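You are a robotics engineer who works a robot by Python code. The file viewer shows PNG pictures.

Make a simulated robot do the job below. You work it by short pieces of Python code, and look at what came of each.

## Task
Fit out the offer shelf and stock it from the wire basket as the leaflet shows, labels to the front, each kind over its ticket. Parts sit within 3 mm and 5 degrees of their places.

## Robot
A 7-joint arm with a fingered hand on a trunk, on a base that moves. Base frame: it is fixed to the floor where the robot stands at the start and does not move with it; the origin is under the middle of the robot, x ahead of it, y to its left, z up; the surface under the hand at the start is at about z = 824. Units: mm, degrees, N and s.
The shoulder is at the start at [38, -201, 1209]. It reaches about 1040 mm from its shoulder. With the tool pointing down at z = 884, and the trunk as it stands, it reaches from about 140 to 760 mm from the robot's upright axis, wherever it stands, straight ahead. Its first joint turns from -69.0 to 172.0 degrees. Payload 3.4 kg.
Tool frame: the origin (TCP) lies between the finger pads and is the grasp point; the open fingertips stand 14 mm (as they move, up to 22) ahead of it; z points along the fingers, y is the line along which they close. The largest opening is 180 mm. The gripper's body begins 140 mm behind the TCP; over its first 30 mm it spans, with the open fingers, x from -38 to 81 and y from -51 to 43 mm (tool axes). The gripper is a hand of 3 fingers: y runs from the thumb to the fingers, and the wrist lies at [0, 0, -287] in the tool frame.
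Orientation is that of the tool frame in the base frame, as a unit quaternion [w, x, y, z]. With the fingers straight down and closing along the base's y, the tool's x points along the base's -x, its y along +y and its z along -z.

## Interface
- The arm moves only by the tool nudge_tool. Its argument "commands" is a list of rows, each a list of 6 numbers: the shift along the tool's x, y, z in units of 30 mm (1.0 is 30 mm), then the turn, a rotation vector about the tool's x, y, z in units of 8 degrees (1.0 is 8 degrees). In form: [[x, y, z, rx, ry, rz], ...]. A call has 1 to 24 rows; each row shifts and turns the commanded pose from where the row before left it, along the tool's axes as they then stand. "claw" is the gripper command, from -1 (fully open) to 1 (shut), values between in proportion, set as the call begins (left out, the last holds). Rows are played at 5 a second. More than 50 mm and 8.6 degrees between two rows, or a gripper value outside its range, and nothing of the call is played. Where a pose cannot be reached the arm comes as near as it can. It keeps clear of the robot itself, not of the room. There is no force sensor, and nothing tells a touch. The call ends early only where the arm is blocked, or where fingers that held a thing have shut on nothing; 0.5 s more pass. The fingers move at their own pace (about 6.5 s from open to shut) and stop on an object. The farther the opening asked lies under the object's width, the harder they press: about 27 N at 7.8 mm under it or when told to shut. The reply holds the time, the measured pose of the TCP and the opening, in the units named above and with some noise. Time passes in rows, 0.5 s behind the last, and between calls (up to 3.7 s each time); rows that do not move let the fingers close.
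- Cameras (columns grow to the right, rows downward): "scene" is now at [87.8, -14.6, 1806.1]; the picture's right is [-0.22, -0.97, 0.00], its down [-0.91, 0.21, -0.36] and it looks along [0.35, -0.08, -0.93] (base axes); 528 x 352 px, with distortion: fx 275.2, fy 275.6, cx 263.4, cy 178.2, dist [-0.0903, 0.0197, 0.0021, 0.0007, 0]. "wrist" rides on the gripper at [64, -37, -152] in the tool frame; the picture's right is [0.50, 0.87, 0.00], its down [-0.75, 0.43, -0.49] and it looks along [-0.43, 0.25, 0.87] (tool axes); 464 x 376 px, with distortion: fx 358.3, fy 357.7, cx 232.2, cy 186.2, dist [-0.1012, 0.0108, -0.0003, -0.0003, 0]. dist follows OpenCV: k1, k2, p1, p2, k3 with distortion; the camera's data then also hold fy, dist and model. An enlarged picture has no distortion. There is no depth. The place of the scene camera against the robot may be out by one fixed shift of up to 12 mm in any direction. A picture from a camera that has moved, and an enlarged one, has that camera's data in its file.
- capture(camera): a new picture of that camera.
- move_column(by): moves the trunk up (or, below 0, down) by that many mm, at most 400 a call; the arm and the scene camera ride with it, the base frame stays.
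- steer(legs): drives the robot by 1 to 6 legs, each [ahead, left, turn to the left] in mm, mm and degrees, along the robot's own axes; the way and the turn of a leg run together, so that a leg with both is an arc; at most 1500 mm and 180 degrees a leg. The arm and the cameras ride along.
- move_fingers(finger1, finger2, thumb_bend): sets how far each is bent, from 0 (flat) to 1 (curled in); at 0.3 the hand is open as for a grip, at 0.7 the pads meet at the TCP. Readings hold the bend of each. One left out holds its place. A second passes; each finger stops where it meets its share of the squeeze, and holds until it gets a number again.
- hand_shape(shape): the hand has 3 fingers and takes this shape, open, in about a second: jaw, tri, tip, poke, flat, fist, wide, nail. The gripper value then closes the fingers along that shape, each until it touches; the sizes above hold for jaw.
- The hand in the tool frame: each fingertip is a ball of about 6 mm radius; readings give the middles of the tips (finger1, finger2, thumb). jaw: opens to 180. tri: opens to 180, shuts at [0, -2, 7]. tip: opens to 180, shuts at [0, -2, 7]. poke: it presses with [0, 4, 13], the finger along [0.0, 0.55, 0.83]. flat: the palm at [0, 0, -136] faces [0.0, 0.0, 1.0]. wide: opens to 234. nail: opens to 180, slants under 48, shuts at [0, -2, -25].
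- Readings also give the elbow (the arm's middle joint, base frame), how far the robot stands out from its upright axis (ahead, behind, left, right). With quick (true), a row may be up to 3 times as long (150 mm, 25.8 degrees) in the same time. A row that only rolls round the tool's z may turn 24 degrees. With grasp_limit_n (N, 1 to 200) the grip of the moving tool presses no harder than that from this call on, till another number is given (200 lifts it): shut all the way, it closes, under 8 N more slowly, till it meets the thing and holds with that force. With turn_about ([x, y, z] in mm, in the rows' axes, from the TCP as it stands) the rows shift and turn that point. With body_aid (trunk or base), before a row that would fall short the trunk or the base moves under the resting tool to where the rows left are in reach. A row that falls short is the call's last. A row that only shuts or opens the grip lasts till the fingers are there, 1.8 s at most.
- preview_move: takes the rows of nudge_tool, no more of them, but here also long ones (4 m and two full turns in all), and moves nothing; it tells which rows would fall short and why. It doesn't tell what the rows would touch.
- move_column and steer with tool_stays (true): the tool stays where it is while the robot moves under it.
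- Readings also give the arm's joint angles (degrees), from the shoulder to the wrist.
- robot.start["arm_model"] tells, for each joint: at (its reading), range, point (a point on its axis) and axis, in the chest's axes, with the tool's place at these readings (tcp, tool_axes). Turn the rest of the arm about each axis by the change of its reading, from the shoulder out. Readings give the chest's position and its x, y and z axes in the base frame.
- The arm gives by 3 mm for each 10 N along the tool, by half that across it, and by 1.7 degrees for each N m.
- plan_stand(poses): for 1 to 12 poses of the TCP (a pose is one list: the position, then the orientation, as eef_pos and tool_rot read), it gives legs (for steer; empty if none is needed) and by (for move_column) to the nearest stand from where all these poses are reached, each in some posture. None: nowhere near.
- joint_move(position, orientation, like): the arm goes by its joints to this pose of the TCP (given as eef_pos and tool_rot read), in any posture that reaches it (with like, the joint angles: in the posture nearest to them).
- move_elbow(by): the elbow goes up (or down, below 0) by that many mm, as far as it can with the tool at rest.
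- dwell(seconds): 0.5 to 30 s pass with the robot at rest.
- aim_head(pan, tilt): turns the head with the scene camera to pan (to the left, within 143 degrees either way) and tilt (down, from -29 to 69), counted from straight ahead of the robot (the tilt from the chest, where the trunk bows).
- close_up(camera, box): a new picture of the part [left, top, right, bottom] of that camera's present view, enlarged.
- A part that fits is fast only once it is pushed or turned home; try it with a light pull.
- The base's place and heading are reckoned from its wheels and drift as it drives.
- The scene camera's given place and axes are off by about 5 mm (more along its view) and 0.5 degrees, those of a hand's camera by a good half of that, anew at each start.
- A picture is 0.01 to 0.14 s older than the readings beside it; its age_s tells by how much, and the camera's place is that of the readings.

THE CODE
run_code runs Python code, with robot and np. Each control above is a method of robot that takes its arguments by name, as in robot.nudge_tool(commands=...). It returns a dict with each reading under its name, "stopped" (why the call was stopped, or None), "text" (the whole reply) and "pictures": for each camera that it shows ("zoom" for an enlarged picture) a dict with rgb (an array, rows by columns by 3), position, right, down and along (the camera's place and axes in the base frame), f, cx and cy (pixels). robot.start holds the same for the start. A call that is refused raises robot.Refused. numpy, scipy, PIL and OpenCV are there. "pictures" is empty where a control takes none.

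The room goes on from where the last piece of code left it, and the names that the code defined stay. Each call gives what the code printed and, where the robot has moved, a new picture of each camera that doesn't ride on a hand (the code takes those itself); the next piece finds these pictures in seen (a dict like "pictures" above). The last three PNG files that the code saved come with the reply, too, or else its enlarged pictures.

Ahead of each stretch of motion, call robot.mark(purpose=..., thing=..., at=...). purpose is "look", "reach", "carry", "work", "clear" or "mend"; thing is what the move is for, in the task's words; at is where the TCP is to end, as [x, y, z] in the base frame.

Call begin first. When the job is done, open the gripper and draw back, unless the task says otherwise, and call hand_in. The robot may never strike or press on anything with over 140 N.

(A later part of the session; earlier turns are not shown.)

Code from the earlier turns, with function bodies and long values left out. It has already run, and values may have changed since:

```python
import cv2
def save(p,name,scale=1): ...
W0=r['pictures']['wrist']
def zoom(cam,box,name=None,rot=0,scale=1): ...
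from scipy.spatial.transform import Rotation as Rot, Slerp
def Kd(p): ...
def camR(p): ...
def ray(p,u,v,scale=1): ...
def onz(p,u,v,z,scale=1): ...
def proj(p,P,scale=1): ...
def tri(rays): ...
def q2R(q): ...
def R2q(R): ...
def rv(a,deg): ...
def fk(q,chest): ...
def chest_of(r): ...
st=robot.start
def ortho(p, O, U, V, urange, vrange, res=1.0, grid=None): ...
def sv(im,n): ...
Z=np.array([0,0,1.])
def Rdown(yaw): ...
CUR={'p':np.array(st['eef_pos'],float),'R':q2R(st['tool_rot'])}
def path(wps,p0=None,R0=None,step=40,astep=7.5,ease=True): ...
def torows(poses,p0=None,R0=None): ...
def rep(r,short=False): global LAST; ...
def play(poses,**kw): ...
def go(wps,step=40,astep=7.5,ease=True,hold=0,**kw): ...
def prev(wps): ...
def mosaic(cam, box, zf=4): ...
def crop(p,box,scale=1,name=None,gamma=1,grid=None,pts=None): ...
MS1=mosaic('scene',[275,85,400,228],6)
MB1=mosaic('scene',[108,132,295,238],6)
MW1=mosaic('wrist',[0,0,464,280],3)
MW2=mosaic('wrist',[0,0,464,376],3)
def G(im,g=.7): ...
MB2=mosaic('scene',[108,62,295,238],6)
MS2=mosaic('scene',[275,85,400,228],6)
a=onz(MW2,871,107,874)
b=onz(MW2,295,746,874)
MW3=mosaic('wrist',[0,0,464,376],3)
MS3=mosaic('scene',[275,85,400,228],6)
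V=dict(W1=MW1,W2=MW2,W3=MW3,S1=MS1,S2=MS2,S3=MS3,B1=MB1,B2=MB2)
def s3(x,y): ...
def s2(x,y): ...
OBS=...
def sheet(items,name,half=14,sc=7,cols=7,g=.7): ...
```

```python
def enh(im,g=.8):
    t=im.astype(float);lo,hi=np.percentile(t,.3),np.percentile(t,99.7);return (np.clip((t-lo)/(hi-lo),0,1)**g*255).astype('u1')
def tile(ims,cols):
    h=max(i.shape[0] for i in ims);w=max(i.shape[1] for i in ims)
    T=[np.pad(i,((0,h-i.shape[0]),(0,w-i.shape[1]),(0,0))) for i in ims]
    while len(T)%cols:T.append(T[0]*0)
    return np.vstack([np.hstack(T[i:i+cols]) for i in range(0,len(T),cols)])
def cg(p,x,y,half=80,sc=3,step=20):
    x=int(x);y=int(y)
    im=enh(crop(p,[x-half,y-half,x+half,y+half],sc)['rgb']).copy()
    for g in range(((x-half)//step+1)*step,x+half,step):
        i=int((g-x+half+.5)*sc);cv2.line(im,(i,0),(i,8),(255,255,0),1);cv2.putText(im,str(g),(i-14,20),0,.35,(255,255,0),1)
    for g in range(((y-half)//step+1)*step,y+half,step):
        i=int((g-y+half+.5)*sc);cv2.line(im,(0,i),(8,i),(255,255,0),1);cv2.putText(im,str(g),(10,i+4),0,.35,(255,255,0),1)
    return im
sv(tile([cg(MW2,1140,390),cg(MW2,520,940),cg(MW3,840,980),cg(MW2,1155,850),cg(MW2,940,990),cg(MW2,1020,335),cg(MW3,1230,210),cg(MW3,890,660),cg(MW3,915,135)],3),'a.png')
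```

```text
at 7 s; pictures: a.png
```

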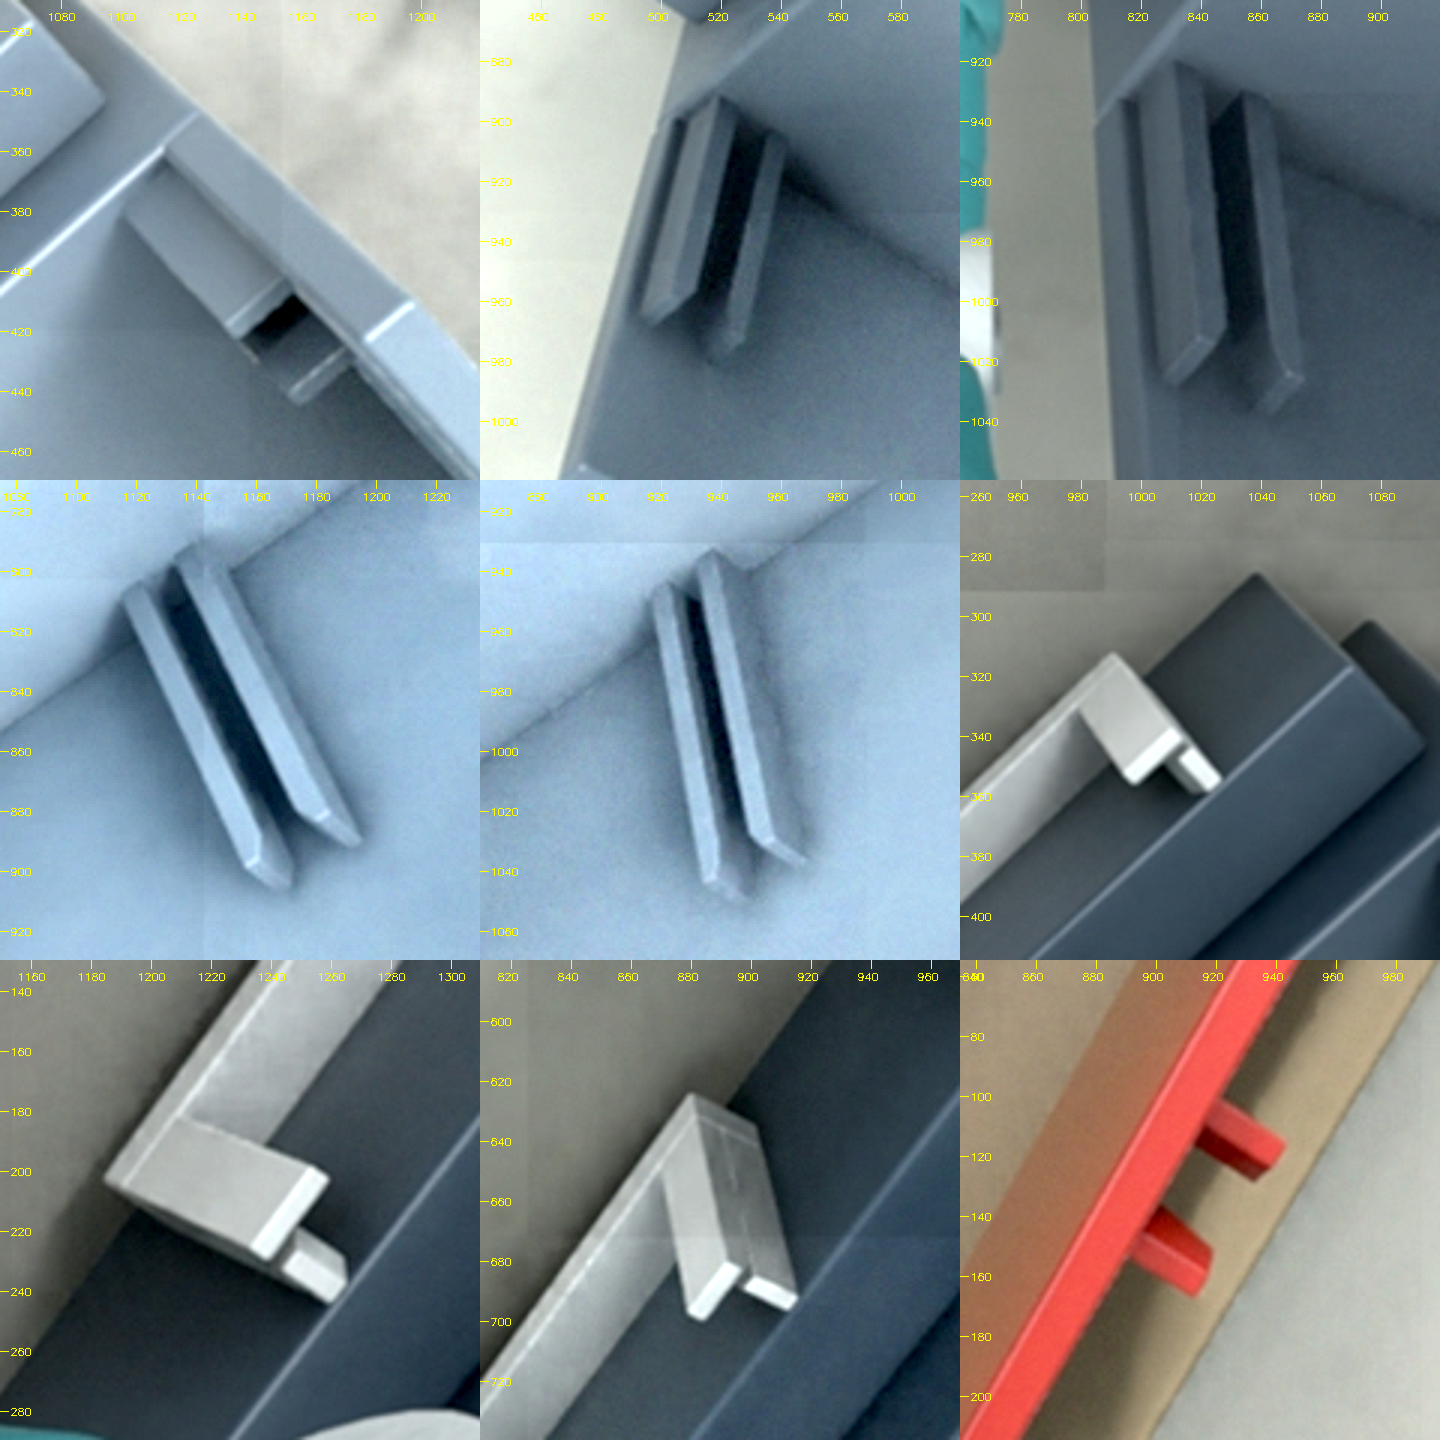

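```python
from scipy.optimize import least_squares
V['W0']=dict(W0,cam='wrist',eef=np.array(st['eef_pos']),R=q2R(st['tool_rot']))
PAR=dict(sx=474,sy=-370,sw=-8.,zt=824,Wi=160,Wo=166,Hs=940,Hb=1010,Hd=875,D=150,tb=6,La=-12,Wl=160,Hl=862,bc=54,Hc=915,co=7,ci=4,cbo=5.5,cbi=2.5,cd=9,asl=10,Hp=915,pi_=4,pd=9,hp=107,ha=-21,hz=860,hwo=32,hwi=24,hba=-20,hbz=830,
 tx=323,ty=-343,tw=-8.,tz=826,tL=165,tD=65)
def SF(P,a,b,z): 
    c,s=np.cos(np.radians(P['sw'])),np.sin(np.radians(P['sw']));return np.array([P['sx']+c*a-s*b,P['sy']+s*a+c*b,z])
def TF(P,a,b,z): 
    c,s=np.cos(np.radians(P['tw'])),np.sin(np.radians(P['tw']));return np.array([P['tx']+c*a-s*b,P['ty']+s*a+c*b,z])
PO=[
('S(0,Wo,Hs)',dict(W2=(1197,410.5),W1=(104,441),S3=s3(116.5,618.5))),
('S(0,Wi,Hs)',dict(W2=(1180.5,424),W1=(89.5,440),S3=s3(129.5,618))),
('S(0,Wi,Hd)',dict(W2=(1114,359),S3=s3(119,684))),
('S(0,Wo,zt)',dict(W2=(1076,301),S3=s3(97,743),S2=s2(131,193),W1=(228,358))),
('S(La,Wl,Hl)',dict(W2=(1070.5,317),W1=(170,352.5),S3=s3(120,731.5),S2=s2(162,176))),
('S(0,Wl,Hl)',dict(W2=(1095,343))),
('S(La,Wl,zt)',dict(W2=(1038.5,285),S3=s3(114,773),S2=s2(153,233),W1=(212,327))),
('S(La,-Wl,Hl)',dict(W2=(488,852),W3=(775,878),S2=s2(1158,106))),
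('S(0,-Wo,Hs)',dict(W2=(465,1022),W3=(814,1108))),
('S(0,-Wi,Hs)',dict(W2=(474,1015),W3=(825,1098))),
('S(0,-Wi,Hd)',dict(W2=(504,899),W3=(813,932))),
('S(asl-pi_,Wi-pd,Hp)',dict(W2=(1138,422))),
('S(asl+pi_,Wi-pd,Hp)',dict(W2=(1156,441))),
('S(asl-pi_,-Wi+pd,Hp)',dict(W3=(846,1016))),
('S(asl+pi_,-Wi+pd,Hp)',dict(W3=(868,1023),W2=(523,972))),
('S(D-cd,bc-co,Hc)',dict(W2=(1157,901))),('S(D-cd,bc-ci,Hc)',dict(W2=(1162,895))),('S(D-cd,bc+ci,Hc)',dict(W2=(1179,885))),('S(D-cd,bc+co,Hc)',dict(W2=(1185,880))),
('S(D,bc+co,Hc)',dict(W2=(1195,889))),('S(D,-bc+co,Hc)',dict(W2=(969,1036))),
('S(D-cd,bc-cbo,Hd)',dict(W2=(1116,808))),('S(D-cd,bc-cbi,Hd)',dict(W2=(1123,803))),('S(D-cd,bc+cbi,Hd)',dict(W2=(1133,796))),('S(D-cd,bc+cbo,Hd)',dict(W2=(1140,791))),
('S(D-cd,-bc-co,Hc)',dict(W2=(935,1047))),('S(D-cd,-bc-ci,Hc)',dict(W2=(940,1042))),('S(D-cd,-bc+ci,Hc)',dict(W2=(953,1032))),('S(D-cd,-bc+co,Hc)',dict(W2=(958,1028))),
('S(D-cd,-bc-cbo,Hd)',dict(W2=(917,948))),('S(D-cd,-bc-cbi,Hd)',dict(W2=(923,943))),('S(D-cd,-bc+cbi,Hd)',dict(W2=(932,936))),('S(D-cd,-bc+cbo,Hd)',dict(W2=(938,932))),
('S(D-cd,bc,Hd)',dict(S3=s3(325,361))),('S(D-cd,-bc,Hd)',dict(S3=s3(568,344))),
('S(ha,hp+hwi,hz)',dict(W2=(995,353))),('S(ha,hp+hwo,hz)',dict(W2=(1011,337))),('S(ha,hp-hwi,hz)',dict(W3=(1253,198))),('S(ha,hp-hwo,hz)',dict(W3=(1233,226))),('S(ha,-hp+hwo,hz)',dict(W3=(892,680))),('S(ha,-hp+hwi,hz)',dict(W3=(879,697))),
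('S(hba,hp+hwo,hbz)',dict(W2=(991,312),S2=s2(214,242))),('S(hba,hp-hwo,hbz)',dict(W3=(1185,203),W2=(856,441),S2=s2(422,231))),('S(hba,-hp+hwo,hbz)',dict(W3=(880,624),W2=(605,680),S2=s2(872,195))),
('S(D+tb,Wo,Hb)',dict(S3=s3(88,171))),('S(D+tb,-Wo,Hb)',dict(S3=s3(923,113))),('S(D,-Wo,Hb)',dict(S3=s3(926,121))),('S(D,Wi,Hs)',dict(S3=s3(91,287),W1=(152,750))),
('S(D+tb,Wo,Hb)',dict(W1=(88,861))),('S(D+tb,Wo,zt)',dict(W1=(262,632))),('S(D,-Wi,Hd)',dict(W3=(1187,1085))),
('T(-tD,-tL,tz)',dict(W2=(80.5,534),W3=(206,577),S3=s3(964.5,1167),S2=s2(1287,759))),
('T(tD,-tL,tz)',dict(W2=(360,720),W3=(579.5,741))),
('T(tD,tL,tz)',dict(W2=(922.5,118),W1=(202.5,175.5),S3=s3(114.5,925),S2=s2(153.5,433.5))),
('T(-tD,tL,tz)',dict(S3=s3(147,1227),S2=s2(197,839))),
]
def sift(a,b,n=25):
    s=cv2.SIFT_create();ka,da=s.detectAndCompute(cv2.cvtColor(V[a]['rgb'],7),None);kb,db=s.detectAndCompute(cv2.cvtColor(V[b]['rgb'],7),None)
    out=[]
    for ms in cv2.BFMatcher().knnMatch(da,db,k=4):
        for m in ms[:2]:
            if m.distance<.62*ms[3].distance:
                X,e=tri([ray(V[a],*ka[m.queryIdx].pt),ray(V[b],*kb[m.trainIdx].pt)])
                if e[0]<5 and 790<X[2]<1100: out.append((m.distance,{a:ka[m.queryIdx].pt,b:kb[m.trainIdx].pt},X))
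    out.sort(key=lambda x:x[0]);res=[]
    for d,o,X in out:
        if all(np.linalg.norm(X-Y)>35 for _,Y in res):res.append((o,X))
    return res[:n]
FP=sift('W1','B2');print(len(FP),np.array([x for _,x in FP]))
def corr(p,mount,dv=np.zeros(6)):
    R=camR(p);pos=np.array(p['position'])+R@mount[:3];R=R@Rot.from_rotvec(np.radians(mount[3:6])).as_matrix()
    dR=Rot.from_rotvec(np.radians(dv[3:])).as_matrix();c=p['eef'] if p['cam']=='wrist' else pos
    pos=c+dR@(pos-c)+dv[:3];R=dR@R
    q=dict(p);q.update(position=pos,right=R[:,0],down=R[:,1],along=R[:,2],f=p['f']*(1+mount[6]/100))
    if 'fy' in p:q['fy']=p['fy']*(1+mount[6]/100)
    if p['cam']=='wrist': q.update(eef=p['eef']+dv[:3],R=dR@p['R'])
    return q
def BA(PO,FP,verbose=True):
    keys=list(PAR);views=sorted({v for _,o in PO for v in o}|{v for o,_ in FP for v in o});code=[compile(e,'','eval') for e,_ in PO]
    x0=np.r_[[PAR[k] for k in keys],np.zeros(14+6*len(views)),np.ravel([X for _,X in FP])];n=len(keys)
    def unpack(x):
        P=dict(zip(keys,x[:n]));M=dict(wrist=x[n:n+7],scene=x[n+7:n+14]);dv={v:x[n+14+6*i:n+20+6*i] for i,v in enumerate(views)}
        return P,M,dv,x[n+14+6*len(views):].reshape(-1,3)
    def res(x,lab=False):
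        P,M,dv,X=unpack(x);env=dict(P,S=lambda *a:SF(P,*a),T=lambda *a:TF(P,*a))
        pts=[eval(c,env) for c in code]+list(X);ob=[o for _,o in PO]+[o for o,_ in FP];out=[];L=[]
        for v in views:
            idx=[i for i,o in enumerate(ob) if v in o];c=corr(V[v],M[V[v]['cam']],dv[v])
            e=proj(c,[pts[i] for i in idx])-np.array([ob[i][v] for i in idx]);out.append(e.ravel()/.8)
            if lab:L+=[(v,PO[i][0] if i<len(PO) else i,e[j]) for j,i in enumerate(idx)]
            out.append(dv[v]/([.6]*3+[.25]*3 if V[v]['cam']=='wrist' else [1]*3+[.1]*3))
        out+=[M['wrist']/([2]*3+[.25]*3+[.3]),M['scene']/([8]*3+[.4]*3+[.3]),[(P['zt']-824)/3],(x[:n]-x0[:n])/50]
        return L if lab else np.concatenate(out)
    s=least_squares(res,x0,loss='soft_l1',f_scale=1.5,max_nfev=40)
    P,M,dv,X=unpack(s.x);sd=np.sqrt(np.diag(np.linalg.pinv(s.jac.T@s.jac)))
    if verbose:
        print({k:(round(float(P[k]),1),round(float(sd[i]),1)) for i,k in enumerate(keys)});print(M);print(dv)
        L=res(s.x,True);print('rms',np.sqrt(np.mean([e**2 for _,_,e in L])),[l for l in L if np.linalg.norm(l[2])>2])
    return P,M,dv
PB,MO,DV=BA(PO,FP)
```

```text
25 [[642.79 163.12 922.3 ]
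 [430.38  94.83 853.75]
 [699.78 216.63 915.09]
 [691.58 254.1  874.27]
 [685.04  24.01 930.23]
 [704.37 -75.64 974.51]
 [578.12 288.86 850.84]
 [499.22  85.73 851.99]
 [641.52 -76.02 857.39]
 [734.56 278.69 939.21]
 [707.39 176.59 951.17]
 [694.2  114.23 952.7 ]
 [561.59 -55.57 855.92]
 [465.5   73.72 852.41]
 [682.9   65.18 935.39]
 [442.37 211.02 851.12]
 [404.86 189.55 854.19]
 [655.09  65.56 865.41]
 [575.1  -34.22 976.27]
 [655.73 239.37 864.38]
 [558.61 -13.56 866.05]
 [650.05 -14.42 862.06]
 [666.98 114.38 930.69]
 [703.07  10.35 962.8 ]
 [663.14  83.45 904.09]]
{'sx': (472.2, 2.1), 'sy': (-358.5, 2.1), 'sw': (-8.7, 0.2), 'zt': (821.7, 2.4), 'Wi': (157.2, 0.7), 'Wo': (162.5, 0.7), 'Hs': (940.0, 2.2), 'Hb': (1009.1, 2.2), 'Hd': (880.9, 2.3), 'D': (153.4, 0.8), 'tb': (5.1, 0.5), 'La': (-13.9, 0.2), 'Wl': (156.5, 0.7), 'Hl': (864.2, 2.3), 'bc': (52.9, 0.3), 'Hc': (930.3, 2.2), 'co': (6.2, 0.2), 'ci': (3.5, 0.2), 'cbo': (6.0, 0.2), 'cbi': (2.5, 0.2), 'cd': (6.4, 0.3), 'asl': (8.0, 0.3), 'Hp': (916.7, 2.2), 'pi_': (4.0, 0.2), 'pd': (7.3, 0.2), 'hp': (106.0, 0.5), 'ha': (-22.7, 0.3), 'hz': (864.2, 2.4), 'hwo': (33.0, 0.2), 'hwi': (26.1, 0.2), 'hba': (-22.8, 0.3), 'hbz': (832.3, 2.5), 'tx': (323.6, 1.8), 'ty': (-335.5, 1.7), 'tw': (-8.7, 0.2), 'tz': (828.4, 2.5), 'tL': (164.3, 0.7), 'tD': (64.4, 0.3)}
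{'wrist': array([ 1.02, -0.64, -1.95,  0.03,  0.13,  0.34, -0.01]), 'scene': array([ 5.19,  2.22,  3.16,  0.2 , -0.51,  0.06, -0.03])}
{'B2': array([-0.1 , -0.18, -0.09, -0.01,  0.01, -0.05]), 'S2': array([-0.1 ,  0.21,  0.24,  0.  , -0.03,  0.01]), 'S3': array([ 0.17, -0.1 , -0.21,  0.03,  0.  ,  0.05]), 'W1': array([ 0.1 , -0.12, -0.09,  0.22,  0.15, -0.1 ]), 'W2': array([-1.04,  1.23, -0.12, -0.03, -0.05, -0.01]), 'W3': array([ 0.78, -0.77,  0.33, -0.1 , -0.02, -0.07])}
rms 0.6225679613040118 [('B2', 67, array([ 0.17, -3.02])), ('B2', 73, array([0.2 , 3.77])), ('S2', 'S(hba,hp-hwo,hbz)', array([-1.46, -2.44])), ('W2', 'S(0,Wl,Hl)', array([1.73, 2.58])), ('W2', 'S(D-cd,-bc-co,Hc)', array([-0.49, -2.35]))]
at 7 s; pictures: none, as the robot has not moved
```

```python
C={v:corr(V[v],MO[V[v]['cam']],DV.get(v,np.zeros(6))) for v in V}
def S(a,b,z): return SF(PB,a,b,z)
UA=S(1,0,0)-S(0,0,0);UB=S(0,1,0)-S(0,0,0);RS=np.stack([UA,UB,Z],1)
def toS(X): return (np.array(X)-S(0,0,0))@RS
def T3(**o):
    X,e=tri([ray(C[v],*xy) for v,xy in o.items()]);return toS(X),e
print('tray',toS(TF(PB,0,0,PB['tz'])))
print('railR',T3(W2=(293,746.5),W3=(513,787),S2=s2(1233,366)))
print('railL',T3(W2=(874,110),S2=s2(204,440),W1=(128,135)))
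print('div2R',T3(W2=(156,718.5),W3=(339,781.5),S2=s2(1295,480)))
print('div2L',T3(W3=(558,320),W2=(392,440),S2=s2(812,513)))
print('div1R',T3(W3=(613,209),W2=(433,387),S2=s2(722,520)))
print('orangeR',T3(W3=(237,591),W2=(109,561),S2=s2(1213,659)))
print('orangeL',T3(W2=(186,453),S2=s2(1018,674)))
print('purpR',T3(W3=(366,252),W2=(260,357),S2=s2(868,684)))
print('purpL',T3(W2=(354,224),S2=s2(678,698)))
print('greenR',T3(W2=(446,105),S2=s2(525,709)))
for v in('W1','W2','W3'):
    c=C[v];print(v,toS(c['eef']),proj(c,c['eef']+c['tips']@c['R'].T))
def circ(im,c,X,r,col=(255,0,0)):
    d=X-c['position'];d/=np.linalg.norm(d);a=np.cross(d,[.3,.2,1]);a/=np.linalg.norm(a);b=np.cross(d,a)
    for t in np.linspace(0,2*np.pi,36,endpoint=False):
        u=proj(c,X+r*(np.cos(t)*a+np.sin(t)*b))[0]
        if np.abs(u).max()<5000: cv2.circle(im,(int(round(u[0])),int(round(u[1]))),1,col,-1)
T=[]
for v,w in(('W3','W3'),('W2','W2'),('S3','W3')):
    for X in C[w]['eef']+C[w]['tips']@C[w]['R'].T:
        u=proj(C[v],X)[0];h=75 if v[0]=='W' else 30;q=crop(C[v],[int(u[0])-h,int(u[1])-h,int(u[0])+h,int(u[1])+h],180/h);im=enh(q['rgb']).copy();circ(im,q,X,6.3);T.append(im)
sv(tile(T,3),'a.png')
```

```text
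tray [-150.3     0.32  828.37]
railR (array([-105.19, -154.83,  874.8 ]), [0.14, 0.01, 0.13])
railL (array([-104.61,  154.52,  869.86]), [0.26, 1.42, 1.24])
div2R (array([-150.34, -152.68,  901.71]), [0.03, 0.24, 0.24])
div2L (array([-149.25,  -13.86,  896.79]), [1.29, 1.54, 1.1])
div1R (array([-149.73,   12.38,  900.93]), [0.12, 0.21, 0.22])
orangeR (array([-195.  , -128.12,  876.27]), [0.3, 0.47, 0.36])
orangeL (array([-195.37,  -70.95,  878.92]), [0.38, 0.38])
purpR (array([-194.74,  -27.99,  876.55]), [0.18, 0.11, 0.07])
purpL (array([-195.27,   27.66,  878.9 ]), [0.2, 0.2])
greenR (array([-194.62,   71.67,  876.35]), [0.1, 0.1])
W1 [-102.75  408.61 1196.81] [[1332.78  235.27]
 [ 748.71  960.48]
 [ 164.72  239.85]]
W2 [-100.3    94.33 1059.48] [[1327.77  212.27]
 [ 745.04  947.33]
 [ 151.97  220.59]]
W3 [-106.57   -8.2   975.13] [[1102.99  349.88]
 [ 752.24  809.84]
 [ 400.93  345.98]]
at 7 s; pictures: a.png
```

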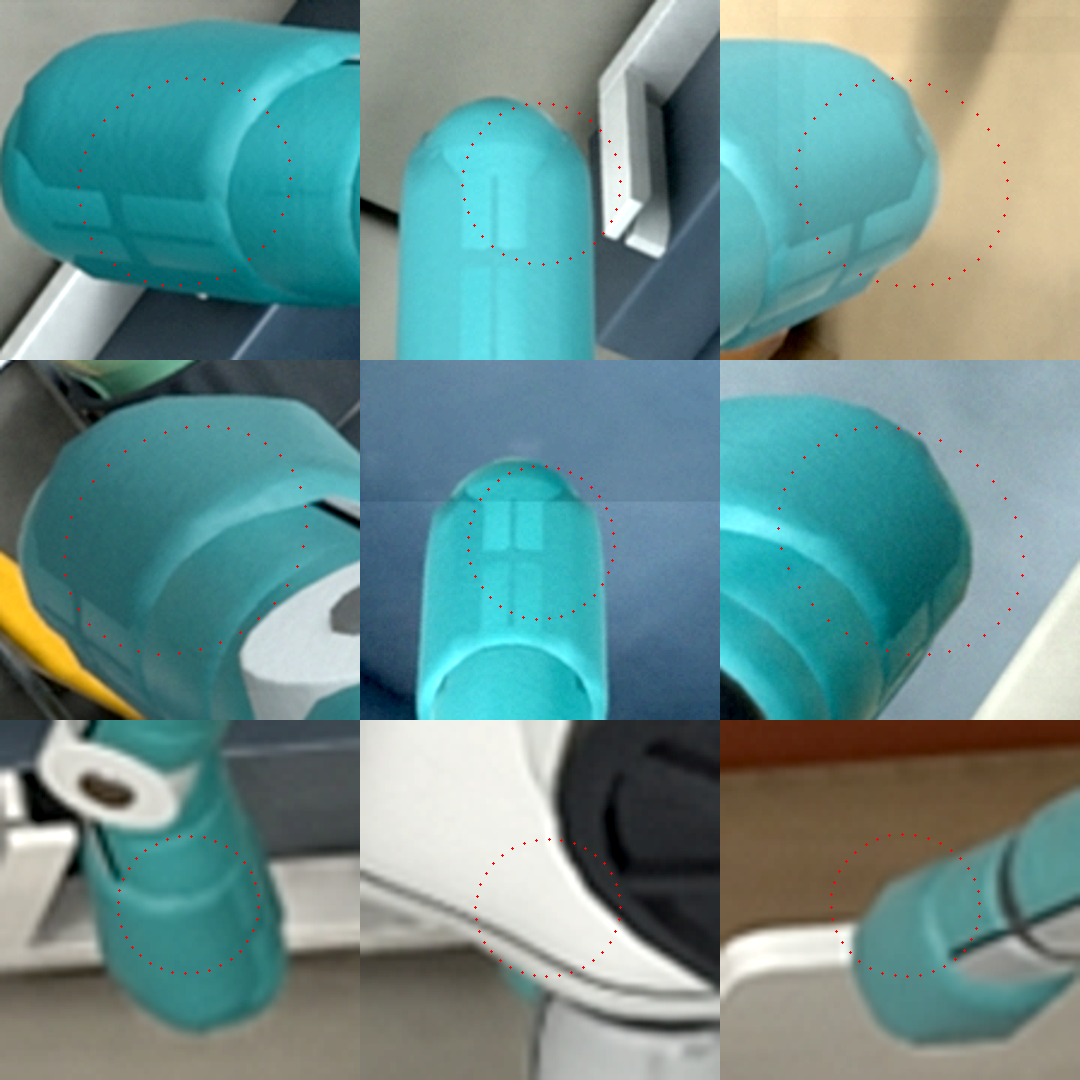

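```python
p=robot.capture(camera='wrist')['pictures']['wrist'];print(p['position'],p['along'],MW3['position'],MW3['along'])
for v in('W0','W1','W2','W3'):
    p=V[v];print(v,p['R'].T@(p['position']-p['eef']),(p['R'].T@camR(p)).T.round(4).tolist())
print(robot.preview_move(commands=[[0,0,0,0,0,0]]))
```

```text
[ 337.  -281.2 1125.3] [ 0.18 -0.46 -0.87] [ 337.  -281.2 1125.3] [ 0.18 -0.46 -0.87]
W0 [  64.97  -35.87 -149.97] [[0.4986, 0.8668, 0.0002], [-0.754, 0.4338, -0.4933], [-0.4277, 0.2458, 0.8699]]
W1 [  64.77  -38.83 -150.5 ] [[0.5022, 0.8648, 0.0003], [-0.7533, 0.4376, -0.4909], [-0.4246, 0.2463, 0.8712]]
W2 [  63.62  -36.4  -150.83] [[0.4997, 0.8662, -0.0003], [-0.7531, 0.4343, -0.4941], [-0.4279, 0.2471, 0.8694]]
W3 [  63.45  -38.49 -150.36] [[0.5026, 0.8645, -0.0004], [-0.7519, 0.4369, -0.4936], [-0.4266, 0.2484, 0.8697]]
{'stopped': None, 'text': 'every row is in reach\nfingertips at the last pose, as now bent (base frame): [[403.0, -303.0, 968.0], [387.0, -406.0, 968.0], [305.0, -340.0, 968.0]]', 'every row is in reach': '', 'fingertips at the last pose, as now bent (base frame)': [[403.0, -303.0, 968.0], [387.0, -406.0, 968.0], [305.0, -340.0, 968.0]], 'pictures': {}}
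at 7 s; pictures: scene
```

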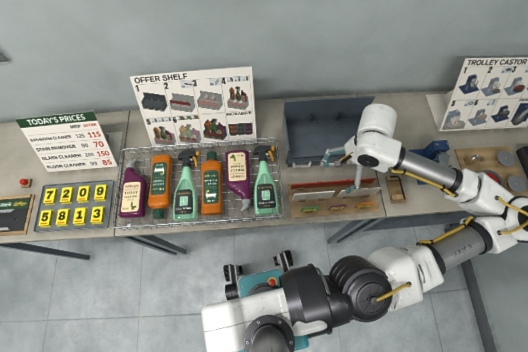

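```python
CM=np.array([64.1,-37,-150.4]);_r=np.array([.5,.8660254,0]);_a=np.array([-.4267,.2464,.8702]);_a-=_r*(_a@_r);_a/=np.linalg.norm(_a);CMR=np.stack([_r,np.cross(_a,_r),_a],1)
def setpose(p,eef,R):
    q=dict(p);M=R@CMR;q.update(eef=np.array(eef),R=R,position=eef+R@CM,right=M[:,0],down=M[:,1],along=M[:,2]);return q
def fuse(p):
    Rc=camR(p)@CMR.T;ec=p['position']-Rc@CM
    R=Rot.from_matrix([Rc,p['R']]).mean().as_matrix()
    q=setpose(p,(ec+p['eef'])/2,R);q['raw']=(ec,Rc,p['eef'],p['R']);return q
for v in('W0','W1','W2','W3'):
    if 'raw' not in V[v]: V[v]=fuse(V[v])
    print(v,V[v]['raw'][0],V[v]['raw'][2])
TIPO=[('W3','W3',0,(1073,343)),('W3','W3',1,(734,808)),('W3','W3',2,(372,341)),('W2','W2',0,(1308,210)),('W2','W2',1,(735,946)),('W2','W2',2,(131,215)),('S3','W3',0,s3(468,760)),('S3','W3',2,s3(656,988))]
TIPN={'W3':60.3,'W2':96.0}
def tipsr(r,z=7.3): return np.array([[.866*r,.5*r,z],[-.866*r,.5*r,z],[0,-r,z]])
def BA(PO,FP,verbose=True):
    keys=list(PAR);views=sorted({v for _,o in PO for v in o}|{v for o,_ in FP for v in o});code=[compile(e,'','eval') for e,_ in PO]
    x0=np.r_[[PAR[k] for k in keys],np.zeros(14+6*len(views)),np.ravel([X for _,X in FP])];n=len(keys)
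    def unpack(x):
        P=dict(zip(keys,x[:n]));M=dict(wrist=x[n:n+7],scene=x[n+7:n+14]);dv={v:x[n+14+6*i:n+20+6*i] for i,v in enumerate(views)}
        return P,M,dv,x[n+14+6*len(views):].reshape(-1,3)
    def res(x,lab=False):
        P,M,dv,X=unpack(x);env=dict(P,S=lambda *a:SF(P,*a),T=lambda *a:TF(P,*a))
        pts=[eval(c,env) for c in code]+list(X);ob=[o for _,o in PO]+[o for o,_ in FP];out=[];L=[];cs={}
        for v in views:
            idx=[i for i,o in enumerate(ob) if v in o];c=cs[v]=corr(V[v],M[V[v]['cam']],dv[v])
            e=proj(c,[pts[i] for i in idx])-np.array([ob[i][v] for i in idx]);out.append(e.ravel()/.8)
            if lab:L+=[(v,PO[i][0] if i<len(PO) else i,e[j]) for j,i in enumerate(idx)]
            out.append(dv[v]/([.6]*3+[.15]*3 if V[v]['cam']=='wrist' else [1]*3+[.1]*3))
        for v,w,k,xy in TIPO:
            e=proj(cs[v],cs[w]['eef']+cs[w]['R']@tipsr(TIPN[w])[k])[0]-xy;out.append(e/2)
            if lab:L.append((v,'tip%d'%k,e))
        out+=[M['wrist']/([2.5]*3+[.25]*3+[.2]),M['scene']/([8]*3+[.4]*3+[.2]),[(P['zt']-824)/3],(x[:n]-x0[:n])/50]
        return L if lab else np.concatenate(out)
    s=least_squares(res,x0,loss='soft_l1',f_scale=1.5,max_nfev=40)
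    P,M,dv,X=unpack(s.x);sd=np.sqrt(np.diag(np.linalg.pinv(s.jac.T@s.jac)))
    if verbose:
        print({k:(round(float(P[k]),1),round(float(sd[i]),1)) for i,k in enumerate(keys)});print(M);print(dv)
        L=res(s.x,True);print('rms',np.sqrt(np.mean([e**2 for _,_,e in L])),[l for l in L if np.linalg.norm(l[2])>2])
    return P,M,dv
PB,MO,DV=BA(PO,FP)
C={v:corr(V[v],MO[V[v]['cam']],DV.get(v,np.zeros(6))) for v in V}
UA=S(1,0,0)-S(0,0,0);UB=S(0,1,0)-S(0,0,0);RS=np.stack([UA,UB,Z],1)
print('railR',T3(W2=(293,746.5),W3=(513,787),S2=s2(1233,366)))
print('railL',T3(W2=(874,110),S2=s2(204,440)))
print('div2R',T3(W2=(156,718.5),W3=(339,781.5),S2=s2(1295,480)))
print('div1R',T3(W3=(613,209),W2=(433,387),S2=s2(722,520)))
print('purpR',T3(W3=(366,252),W2=(260,357),S2=s2(868,684)))
print('purpL',T3(W2=(354,224),S2=s2(678,698)))
print(toS(C['W3']['eef']),toS(CUR['p']))
```

```text
W0 [ 464.79  243.04 1228.22] [ 465.5  242.  1228.6]
W1 [ 430.35   60.06 1196.85] [ 432.2   61.1 1196.9]
W2 [ 389.09 -251.92 1060.14] [ 388.3 -251.3 1059.6]
W3 [ 363.54 -350.16  974.84] [ 364.8 -349.7  974.8]
{'sx': (476.0, 0.7), 'sy': (-358.0, 0.9), 'sw': (-8.6, 0.1), 'zt': (820.7, 1.4), 'Wi': (157.8, 0.5), 'Wo': (163.1, 0.5), 'Hs': (939.3, 1.0), 'Hb': (1008.6, 1.0), 'Hd': (880.0, 1.1), 'D': (154.1, 0.6), 'tb': (5.3, 0.5), 'La': (-13.9, 0.2), 'Wl': (157.1, 0.5), 'Hl': (863.2, 1.2), 'bc': (53.1, 0.2), 'Hc': (929.6, 1.0), 'co': (6.2, 0.2), 'ci': (3.5, 0.2), 'cbo': (6.0, 0.2), 'cbi': (2.5, 0.2), 'cd': (6.4, 0.3), 'asl': (8.1, 0.3), 'Hp': (915.9, 1.1), 'pi_': (4.0, 0.2), 'pd': (7.3, 0.2), 'hp': (106.4, 0.4), 'ha': (-22.8, 0.3), 'hz': (863.2, 1.4), 'hwo': (33.1, 0.2), 'hwi': (26.2, 0.2), 'hba': (-22.9, 0.3), 'hbz': (831.1, 1.4), 'tx': (327.0, 0.6), 'ty': (-335.1, 0.8), 'tw': (-8.7, 0.1), 'tz': (827.2, 1.4),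 'tL': (164.9, 0.5), 'tD': (64.7, 0.3)}
{'wrist': array([ 3.72,  0.56, -1.71, -0.  ,  0.19,  0.32,  0.  ]), 'scene': array([ 3.09, -0.38,  1.44,  0.2 , -0.52, -0.01, -0.03])}
{'B2': array([-0.14, -0.1 , -0.1 , -0.02,  0.01, -0.02]), 'S2': array([-0.11,  0.2 ,  0.23,  0.01, -0.03, -0.01]), 'S3': array([ 0.25, -0.14, -0.14,  0.03,  0.01,  0.04]), 'W1': array([ 0.19, -0.43, -0.03,  0.03,  0.14, -0.02]), 'W2': array([-0.51,  1.31,  0.1 , -0.05, -0.06, -0.01]), 'W3': array([ 0.27, -0.36,  0.04, -0.06, -0.03,  0.04])}
rms 0.8099453057594069 [('B2', 67, array([ 0.15, -3.01])), ('B2', 73, array([0.22, 4.1 ])), ('S2', 'S(hba,hp-hwo,hbz)', array([-1.47, -2.42])), ('S3', 'S(D,-Wo,Hb)', array([-0.25,  2.09])), ('W2', 'S(0,Wl,Hl)', array([1.66, 2.57])), ('W2', 'S(D-cd,-bc-co,Hc)', array([-0.43, -2.4 ])), ('W3', 'tip0', array([-0.32, -5.46])), ('W3', 'tip1', array([-2.54,  2.01])), ('W2', 'tip1', array([-1.23, -2.04])), ('S3', 'tip0', array([ 1.33, -1.52])), ('S3', 'tip2', array([-0.94, -4.88]))]
railR (array([-105.56, -155.37,  873.91]), [0.16, 0.03, 0.17])
railL (array([-106.04,  155.14,  875.51]), [0.24, 0.24])
div2R (array([-150.89, -153.2 ,  900.94]), [0.07, 0.25, 0.21])
div1R (array([-150.31,   12.43,  900.2 ]), [0.23, 0.18, 0.27])
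purpR (array([-195.46,  -28.07,  875.73]), [0.27, 0.17, 0.11])
purpL (array([-195.99,   27.83,  878.11]), [0.2, 0.2])
[-111.51   -9.1   974.86] [-111.2    -8.76  975.  ]
at 7 s; pictures: none, as the robot has not moved
```

```python
def toT(c,X): return (np.array(X)-c['eef'])@c['R']
FD=[np.array([.8660254,.5,0]),np.array([-.8660254,.5,0]),np.array([0,-1.,0])]
def rz(X,k): return np.array([X@FD[k],X@np.cross(Z,FD[k]),X[2]])
X,e=tri([ray(C['W3'],1256,308),ray(C['S3'],*s3(449,716))]);print(rz(toT(C['W3'],X),0),e)
def onplane(c,u,v,P0,n):
    o,d=ray(c,u,v);return o+d*((P0-o)@n)/(d@n)
def fj(v,w,k,xy,off):
    c=C[w];n=c['R']@np.cross(Z,FD[k]);return rz(toT(c,onplane(C[v],*xy,c['eef']+n*off,n)),k)
print('r60 distal',fj('W3','W3',0,(1256,308),-8.5),'mid',fj('W3','W3',0,(1505,492),-9.5),fj('S3','W3',0,s3(475,654),-9.5),fj('S3','W3',2,s3(725,945),9.5))
print('r96 distal',fj('W2','W2',0,(1416,235),-8.5),fj('S2','W2',0,s2(155,53),-8.5),'mid',fj('S2','W2',2,s2(692,315),9.5))
print('r96',fj('B1','W1',0,(400,235),-8.5),fj('B1','W1',0,(394,148),-9.5))
print('base',fj('S3','W3',0,s3(630,604),0),fj('S3','W3',2,s3(772,755),0),fj('S2','W2',2,s2(705,35),0))
print('cam',toT(C['W3'],C['W3']['position']),proj(C['S3'],C['W3']['position'],1.5))
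```

```text
[ 73.57  -9.33 -34.6 ] [0.05, 0.05]
r60 distal [ 74.11  -8.5  -32.63] mid [ 71.37  -9.5  -82.45] [ 74.34  -9.5  -83.37] [ 82.44   9.5  -94.36]
r96 distal [ 90.34  -8.5  -34.91] [ 91.4   -8.5  -36.37] mid [ 80.96   9.5  -93.21]
r96 [ 94.26  -8.5  -30.46] [ 76.79  -9.5  -83.21]
base [  37.27    0.   -133.95] [  37.62   -0.   -138.64] [  39.05   -0.   -139.61]
cam [  66.27  -33.95 -152.16] [[563.23 739.93]]
at 7 s; pictures: none, as the robot has not moved
```

```python
def claw(w): return float(np.clip(1-2*w/180,-1,1))
RA=Rdown(PB['sw']-90)
def look(name,box=[0,0,464,376],zf=3):
    V[name]=fuse(mosaic('wrist',box,zf));V[name]['cmd']=(CUR['p'].copy(),CUR['R'].copy());C[name]=corr(V[name],MO['wrist']);return C[name]
def looks(name,box=[275,85,400,228],zf=6):
    V[name]=mosaic('scene',box,zf);C[name]=corr(V[name],MO['scene']);return C[name]
def line3(im,c,A,B,col=(255,255,0)):
    n=max(2,int(np.linalg.norm(A-B)/2));P=np.linspace(A,B,n);P=P[(P-c['position'])@c['along']>20]
    if len(P)==0:return
    for u in proj(c,P):
        if 0<=u[0]<im.shape[1]-1 and 0<=u[1]<im.shape[0]-1: cv2.circle(im,(int(round(u[0]*8)),int(round(u[1]*8))),6,col,-1,cv2.LINE_AA,3)
def box3(im,c,f,a,b,z,col=(255,255,0)):
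    for i in(0,1):
        for j in(0,1):
            line3(im,c,f(a[0],b[i],z[j]),f(a[1],b[i],z[j]),col);line3(im,c,f(a[i],b[0],z[j]),f(a[i],b[1],z[j]),col);line3(im,c,f(a[i],b[j],z[0]),f(a[i],b[j],z[1]),col)
prev([(S(-102.5,0.5,910),RA),(S(-103,0.5,872),RA)])
robot.mark(purpose='reach',thing='front rail of the offer shelf',at=list(S(-103,0.5,872)))
r=go([(S(-102.5,0.5,912),RA)],step=6,claw=claw(28))
c=look('W4');im=G(c['rgb']).copy();box3(im,c,S,(-107.6,-103.8),(-156.3,156.3),(827,877));box3(im,c,S,(-152.5,-148.7),(-154,-10),(827,903));sv(im,'a.png')
c=looks('S4');crop(c,[0,300,776,887],2,'b.png',.75);print(toS(C['W4']['eef']))
```

```text
every row is in reach
fingertips at the last pose, as now bent (base frame): [[413.0, -295.0, 865.0], [397.0, -398.0, 865.0], [315.0, -332.0, 865.0]]
t 9.7 pos [374.9, -342.7, 912.8] err [ 0.11 -0.55  0.8 ] aerr [ 0.17  0.15 -0.44] w 26.5 stop None
   q [107.5, 85.5, -105.8, 143.2, 89.2, -88.3, 66.4] tips [[18.0, 9.9, 7.3], [-17.6, 10.6, 7.1], [0.1, -20.3, 7.7]] elbow [100.0, -581.2, 1215.0] chest [18.9, -7.1, 1209.1]
[-102.82    0.19  913.76]
at 10 s; pictures: scene, a.png, b.png
```

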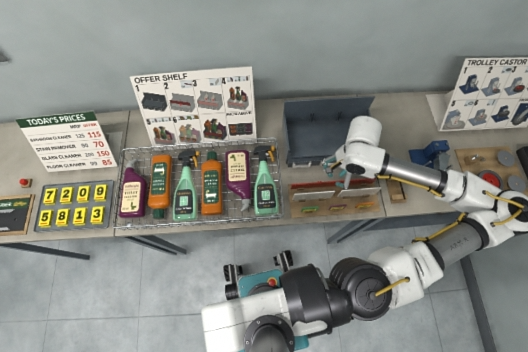

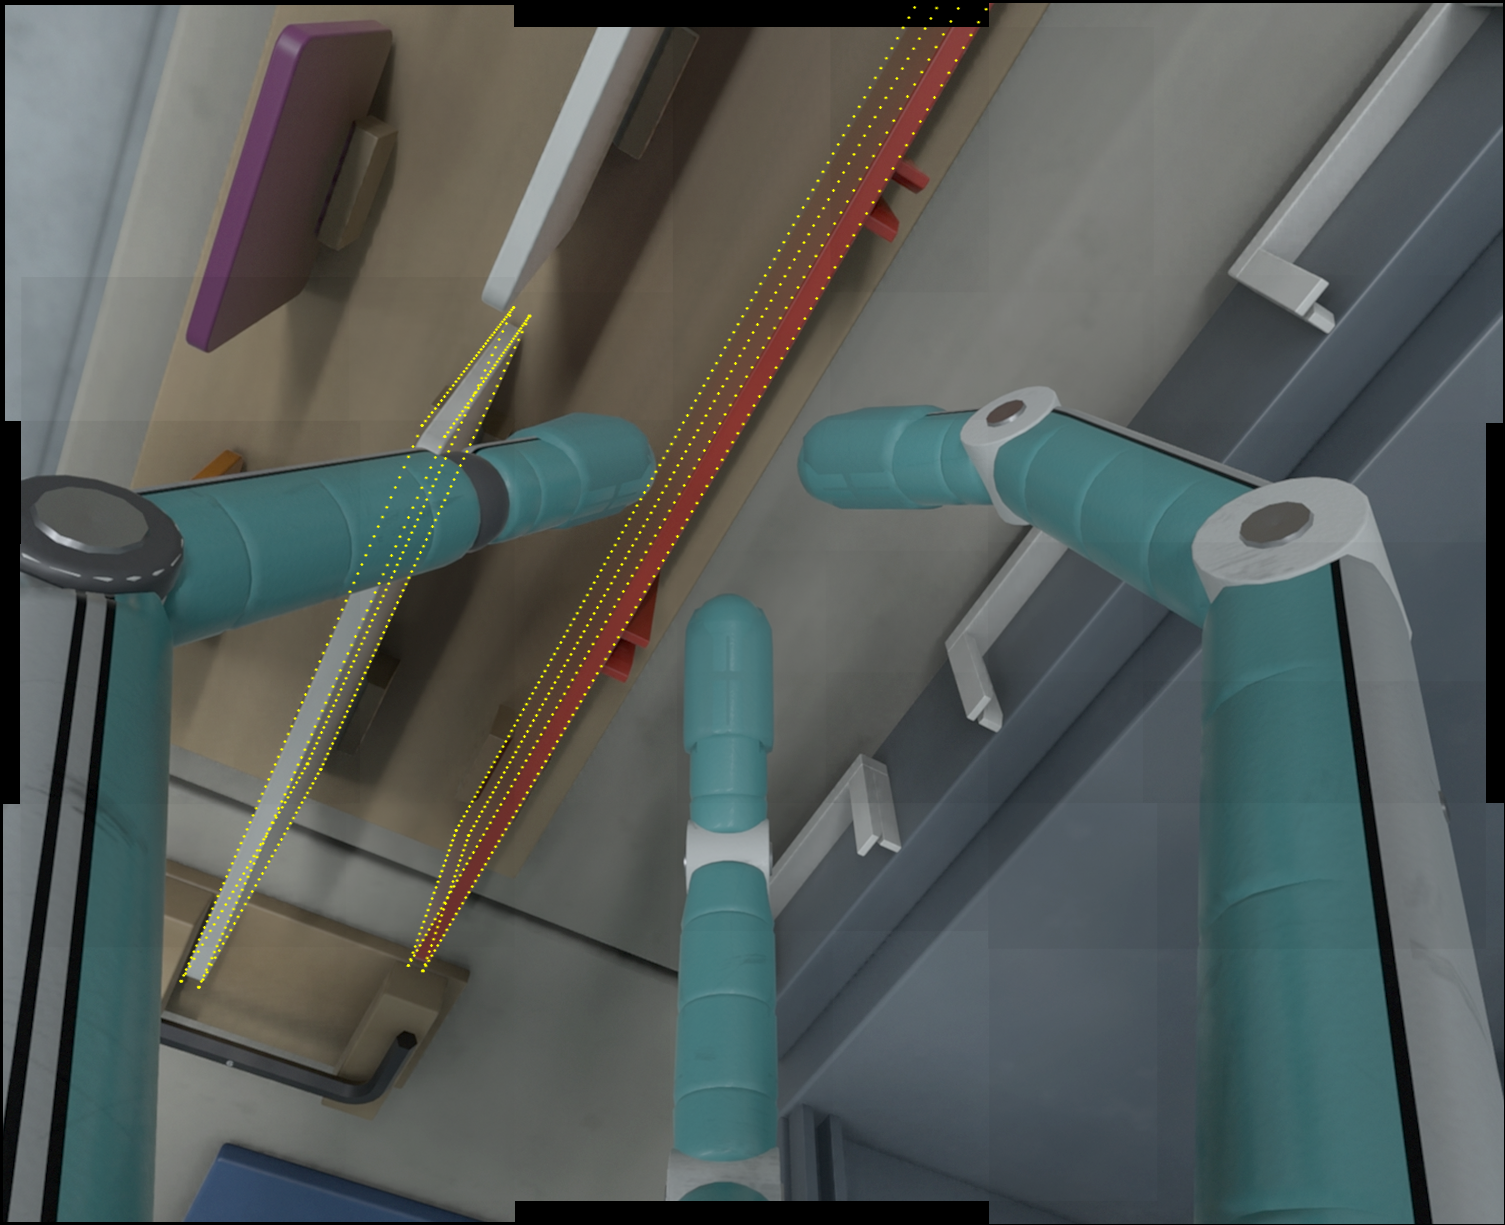

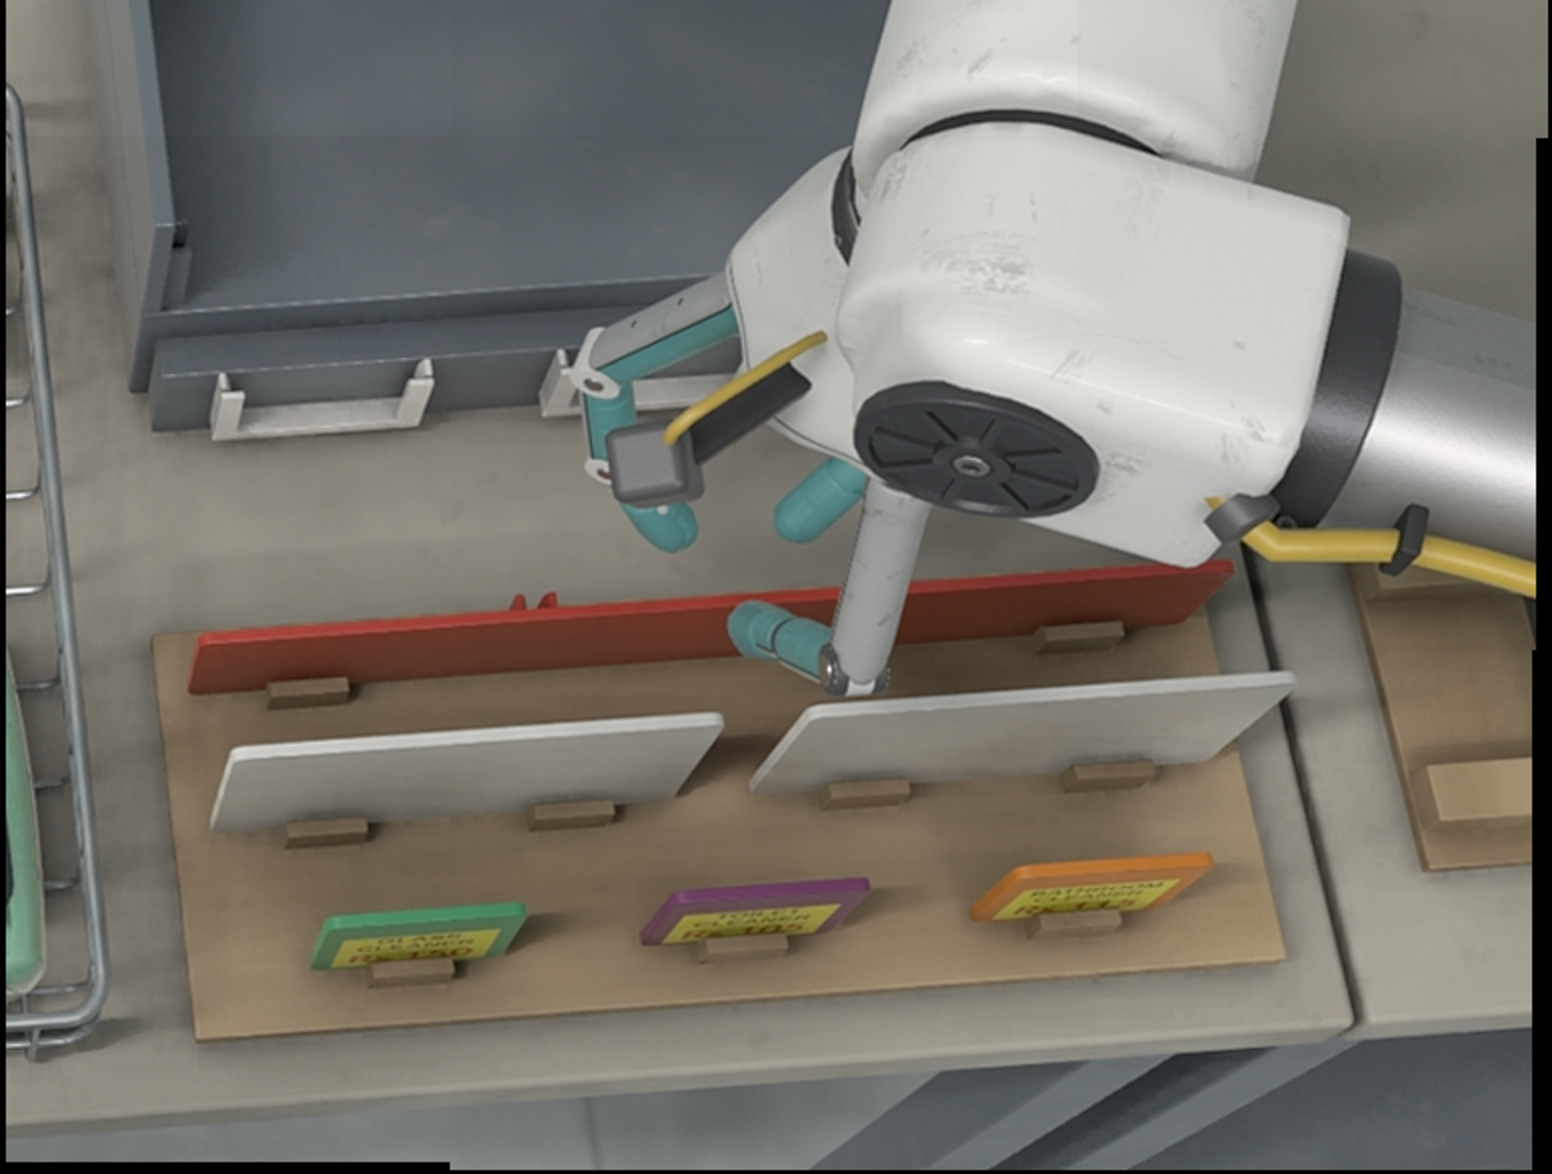

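```python
print('r20 f1 distal',fj('W4','W4',0,(1006,412),-9),'mid',fj('W4','W4',0,(1276,523),-10.5))
print('thumb ring',fj('W4','W4',2,(465,502),0),'mid',fj('W4','W4',2,(90,518),10.5))
def s4(x,y): return ((x+.5)/2-.5,(y+.5)/2-.5+300)
for k,a,b in((0,(1276,523),(594,385)),(2,(90,518),(828,672))):
    X,e=tri([ray(C['W4'],*a),ray(C['S4'],*s4(*b))]);print(rz(toT(C['W4'],X),k),e)
print(fj('W4','W4',0,(838,462),0),fj('W4','W4',2,(616,462),0))
```

```text
r20 f1 distal [ 45.59  -9.   -26.99] mid [ 58.33 -10.5  -75.34]
thumb ring [ 37.48  -0.   -26.24] mid [ 60.81  10.5  -75.9 ]
[ 58.54 -10.07 -74.58] [0.08, 0.08]
[ 63.34   5.25 -68.71] [0.0, 0.0]
[20.62  0.    7.72] [20.21  0.    8.72]
at 10 s; pictures: none, as the robot has not moved
```

```python
r=go([(S(-102.6,0.3,872),RA)],step=14,claw=claw(20))
r=go([(CUR['p'],None)],hold=2,claw=1.0)
print(r['text'])
c=look('W5');im=G(c['rgb']).copy();box3(im,c,S,(-107.6,-103.8),(-156.3,156.3),(827,877));sv(im,'a.png');print(toS(c['eef']))
```

```text
t 11.0 pos [374.9, -340.8, 873.0] err [0.24 1.53 1.  ] aerr [ 0.01  0.16 -0.44] w 19.1 stop None
   q [102.2, 85.0, -108.7, 142.5, 82.4, -83.6, 66.7] tips [[13.0, 8.1, 6.5], [-14.0, 8.0, 6.8], [0.4, -15.4, 7.9]] elbow [104.3, -580.0, 1208.7] chest [18.9, -7.1, 1209.1]
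t 13.1 pos [375.9, -341.7, 873.1] err [1.24 0.63 1.1 ] aerr [ 0.09  0.07 -0.44] w 5.6 stop None
   q [102.2, 85.0, -108.8, 142.5, 82.3, -83.5, 66.8] tips [[4.1, 3.9, 5.0], [-1.9, 4.2, 5.2], [-0.1, -7.0, 5.5]] elbow [104.3, -580.0, 1208.7] chest [19.0, -7.1, 1209.1]
time_s: 13.1
eef_pos: [375.9, -341.7, 873.1]
tool_rot: [-0.001, 0.761, 0.649, 0.0]
width: 5.6
shape: jaw
bend: [0.7, 0.71, 0.68]
fingertips: [[4.1, 3.9, 5.0], [-1.9, 4.2, 5.2], [-0.1, -7.0, 5.5]]
joint angles: [102.2, 85.0, -108.8, 142.5, 82.3, -83.5, 66.8]
elbow: [104.3, -580.0, 1208.7]
joints allow a turn about the tool's z of: [100.0, -230.0]
trunk travel left (down, up): [-316.0, 226.0]
robot x, y, heading: [0.0, -1.0, -0.2]
stands out: [425.0, 256.0, 239.0, 660.0]
chest position: [19.0, -7.1, 1209.1]
chest axes: [[0.9981, 0.0003, -0.0608], [0.0, 1.0, 0.0056], [0.0608, -0.0056, 0.9981]]
head pan, tilt: [-12.9, 68.8]
[-102.17    1.48  873.3 ]
at 13 s; pictures: scene, a.png
```

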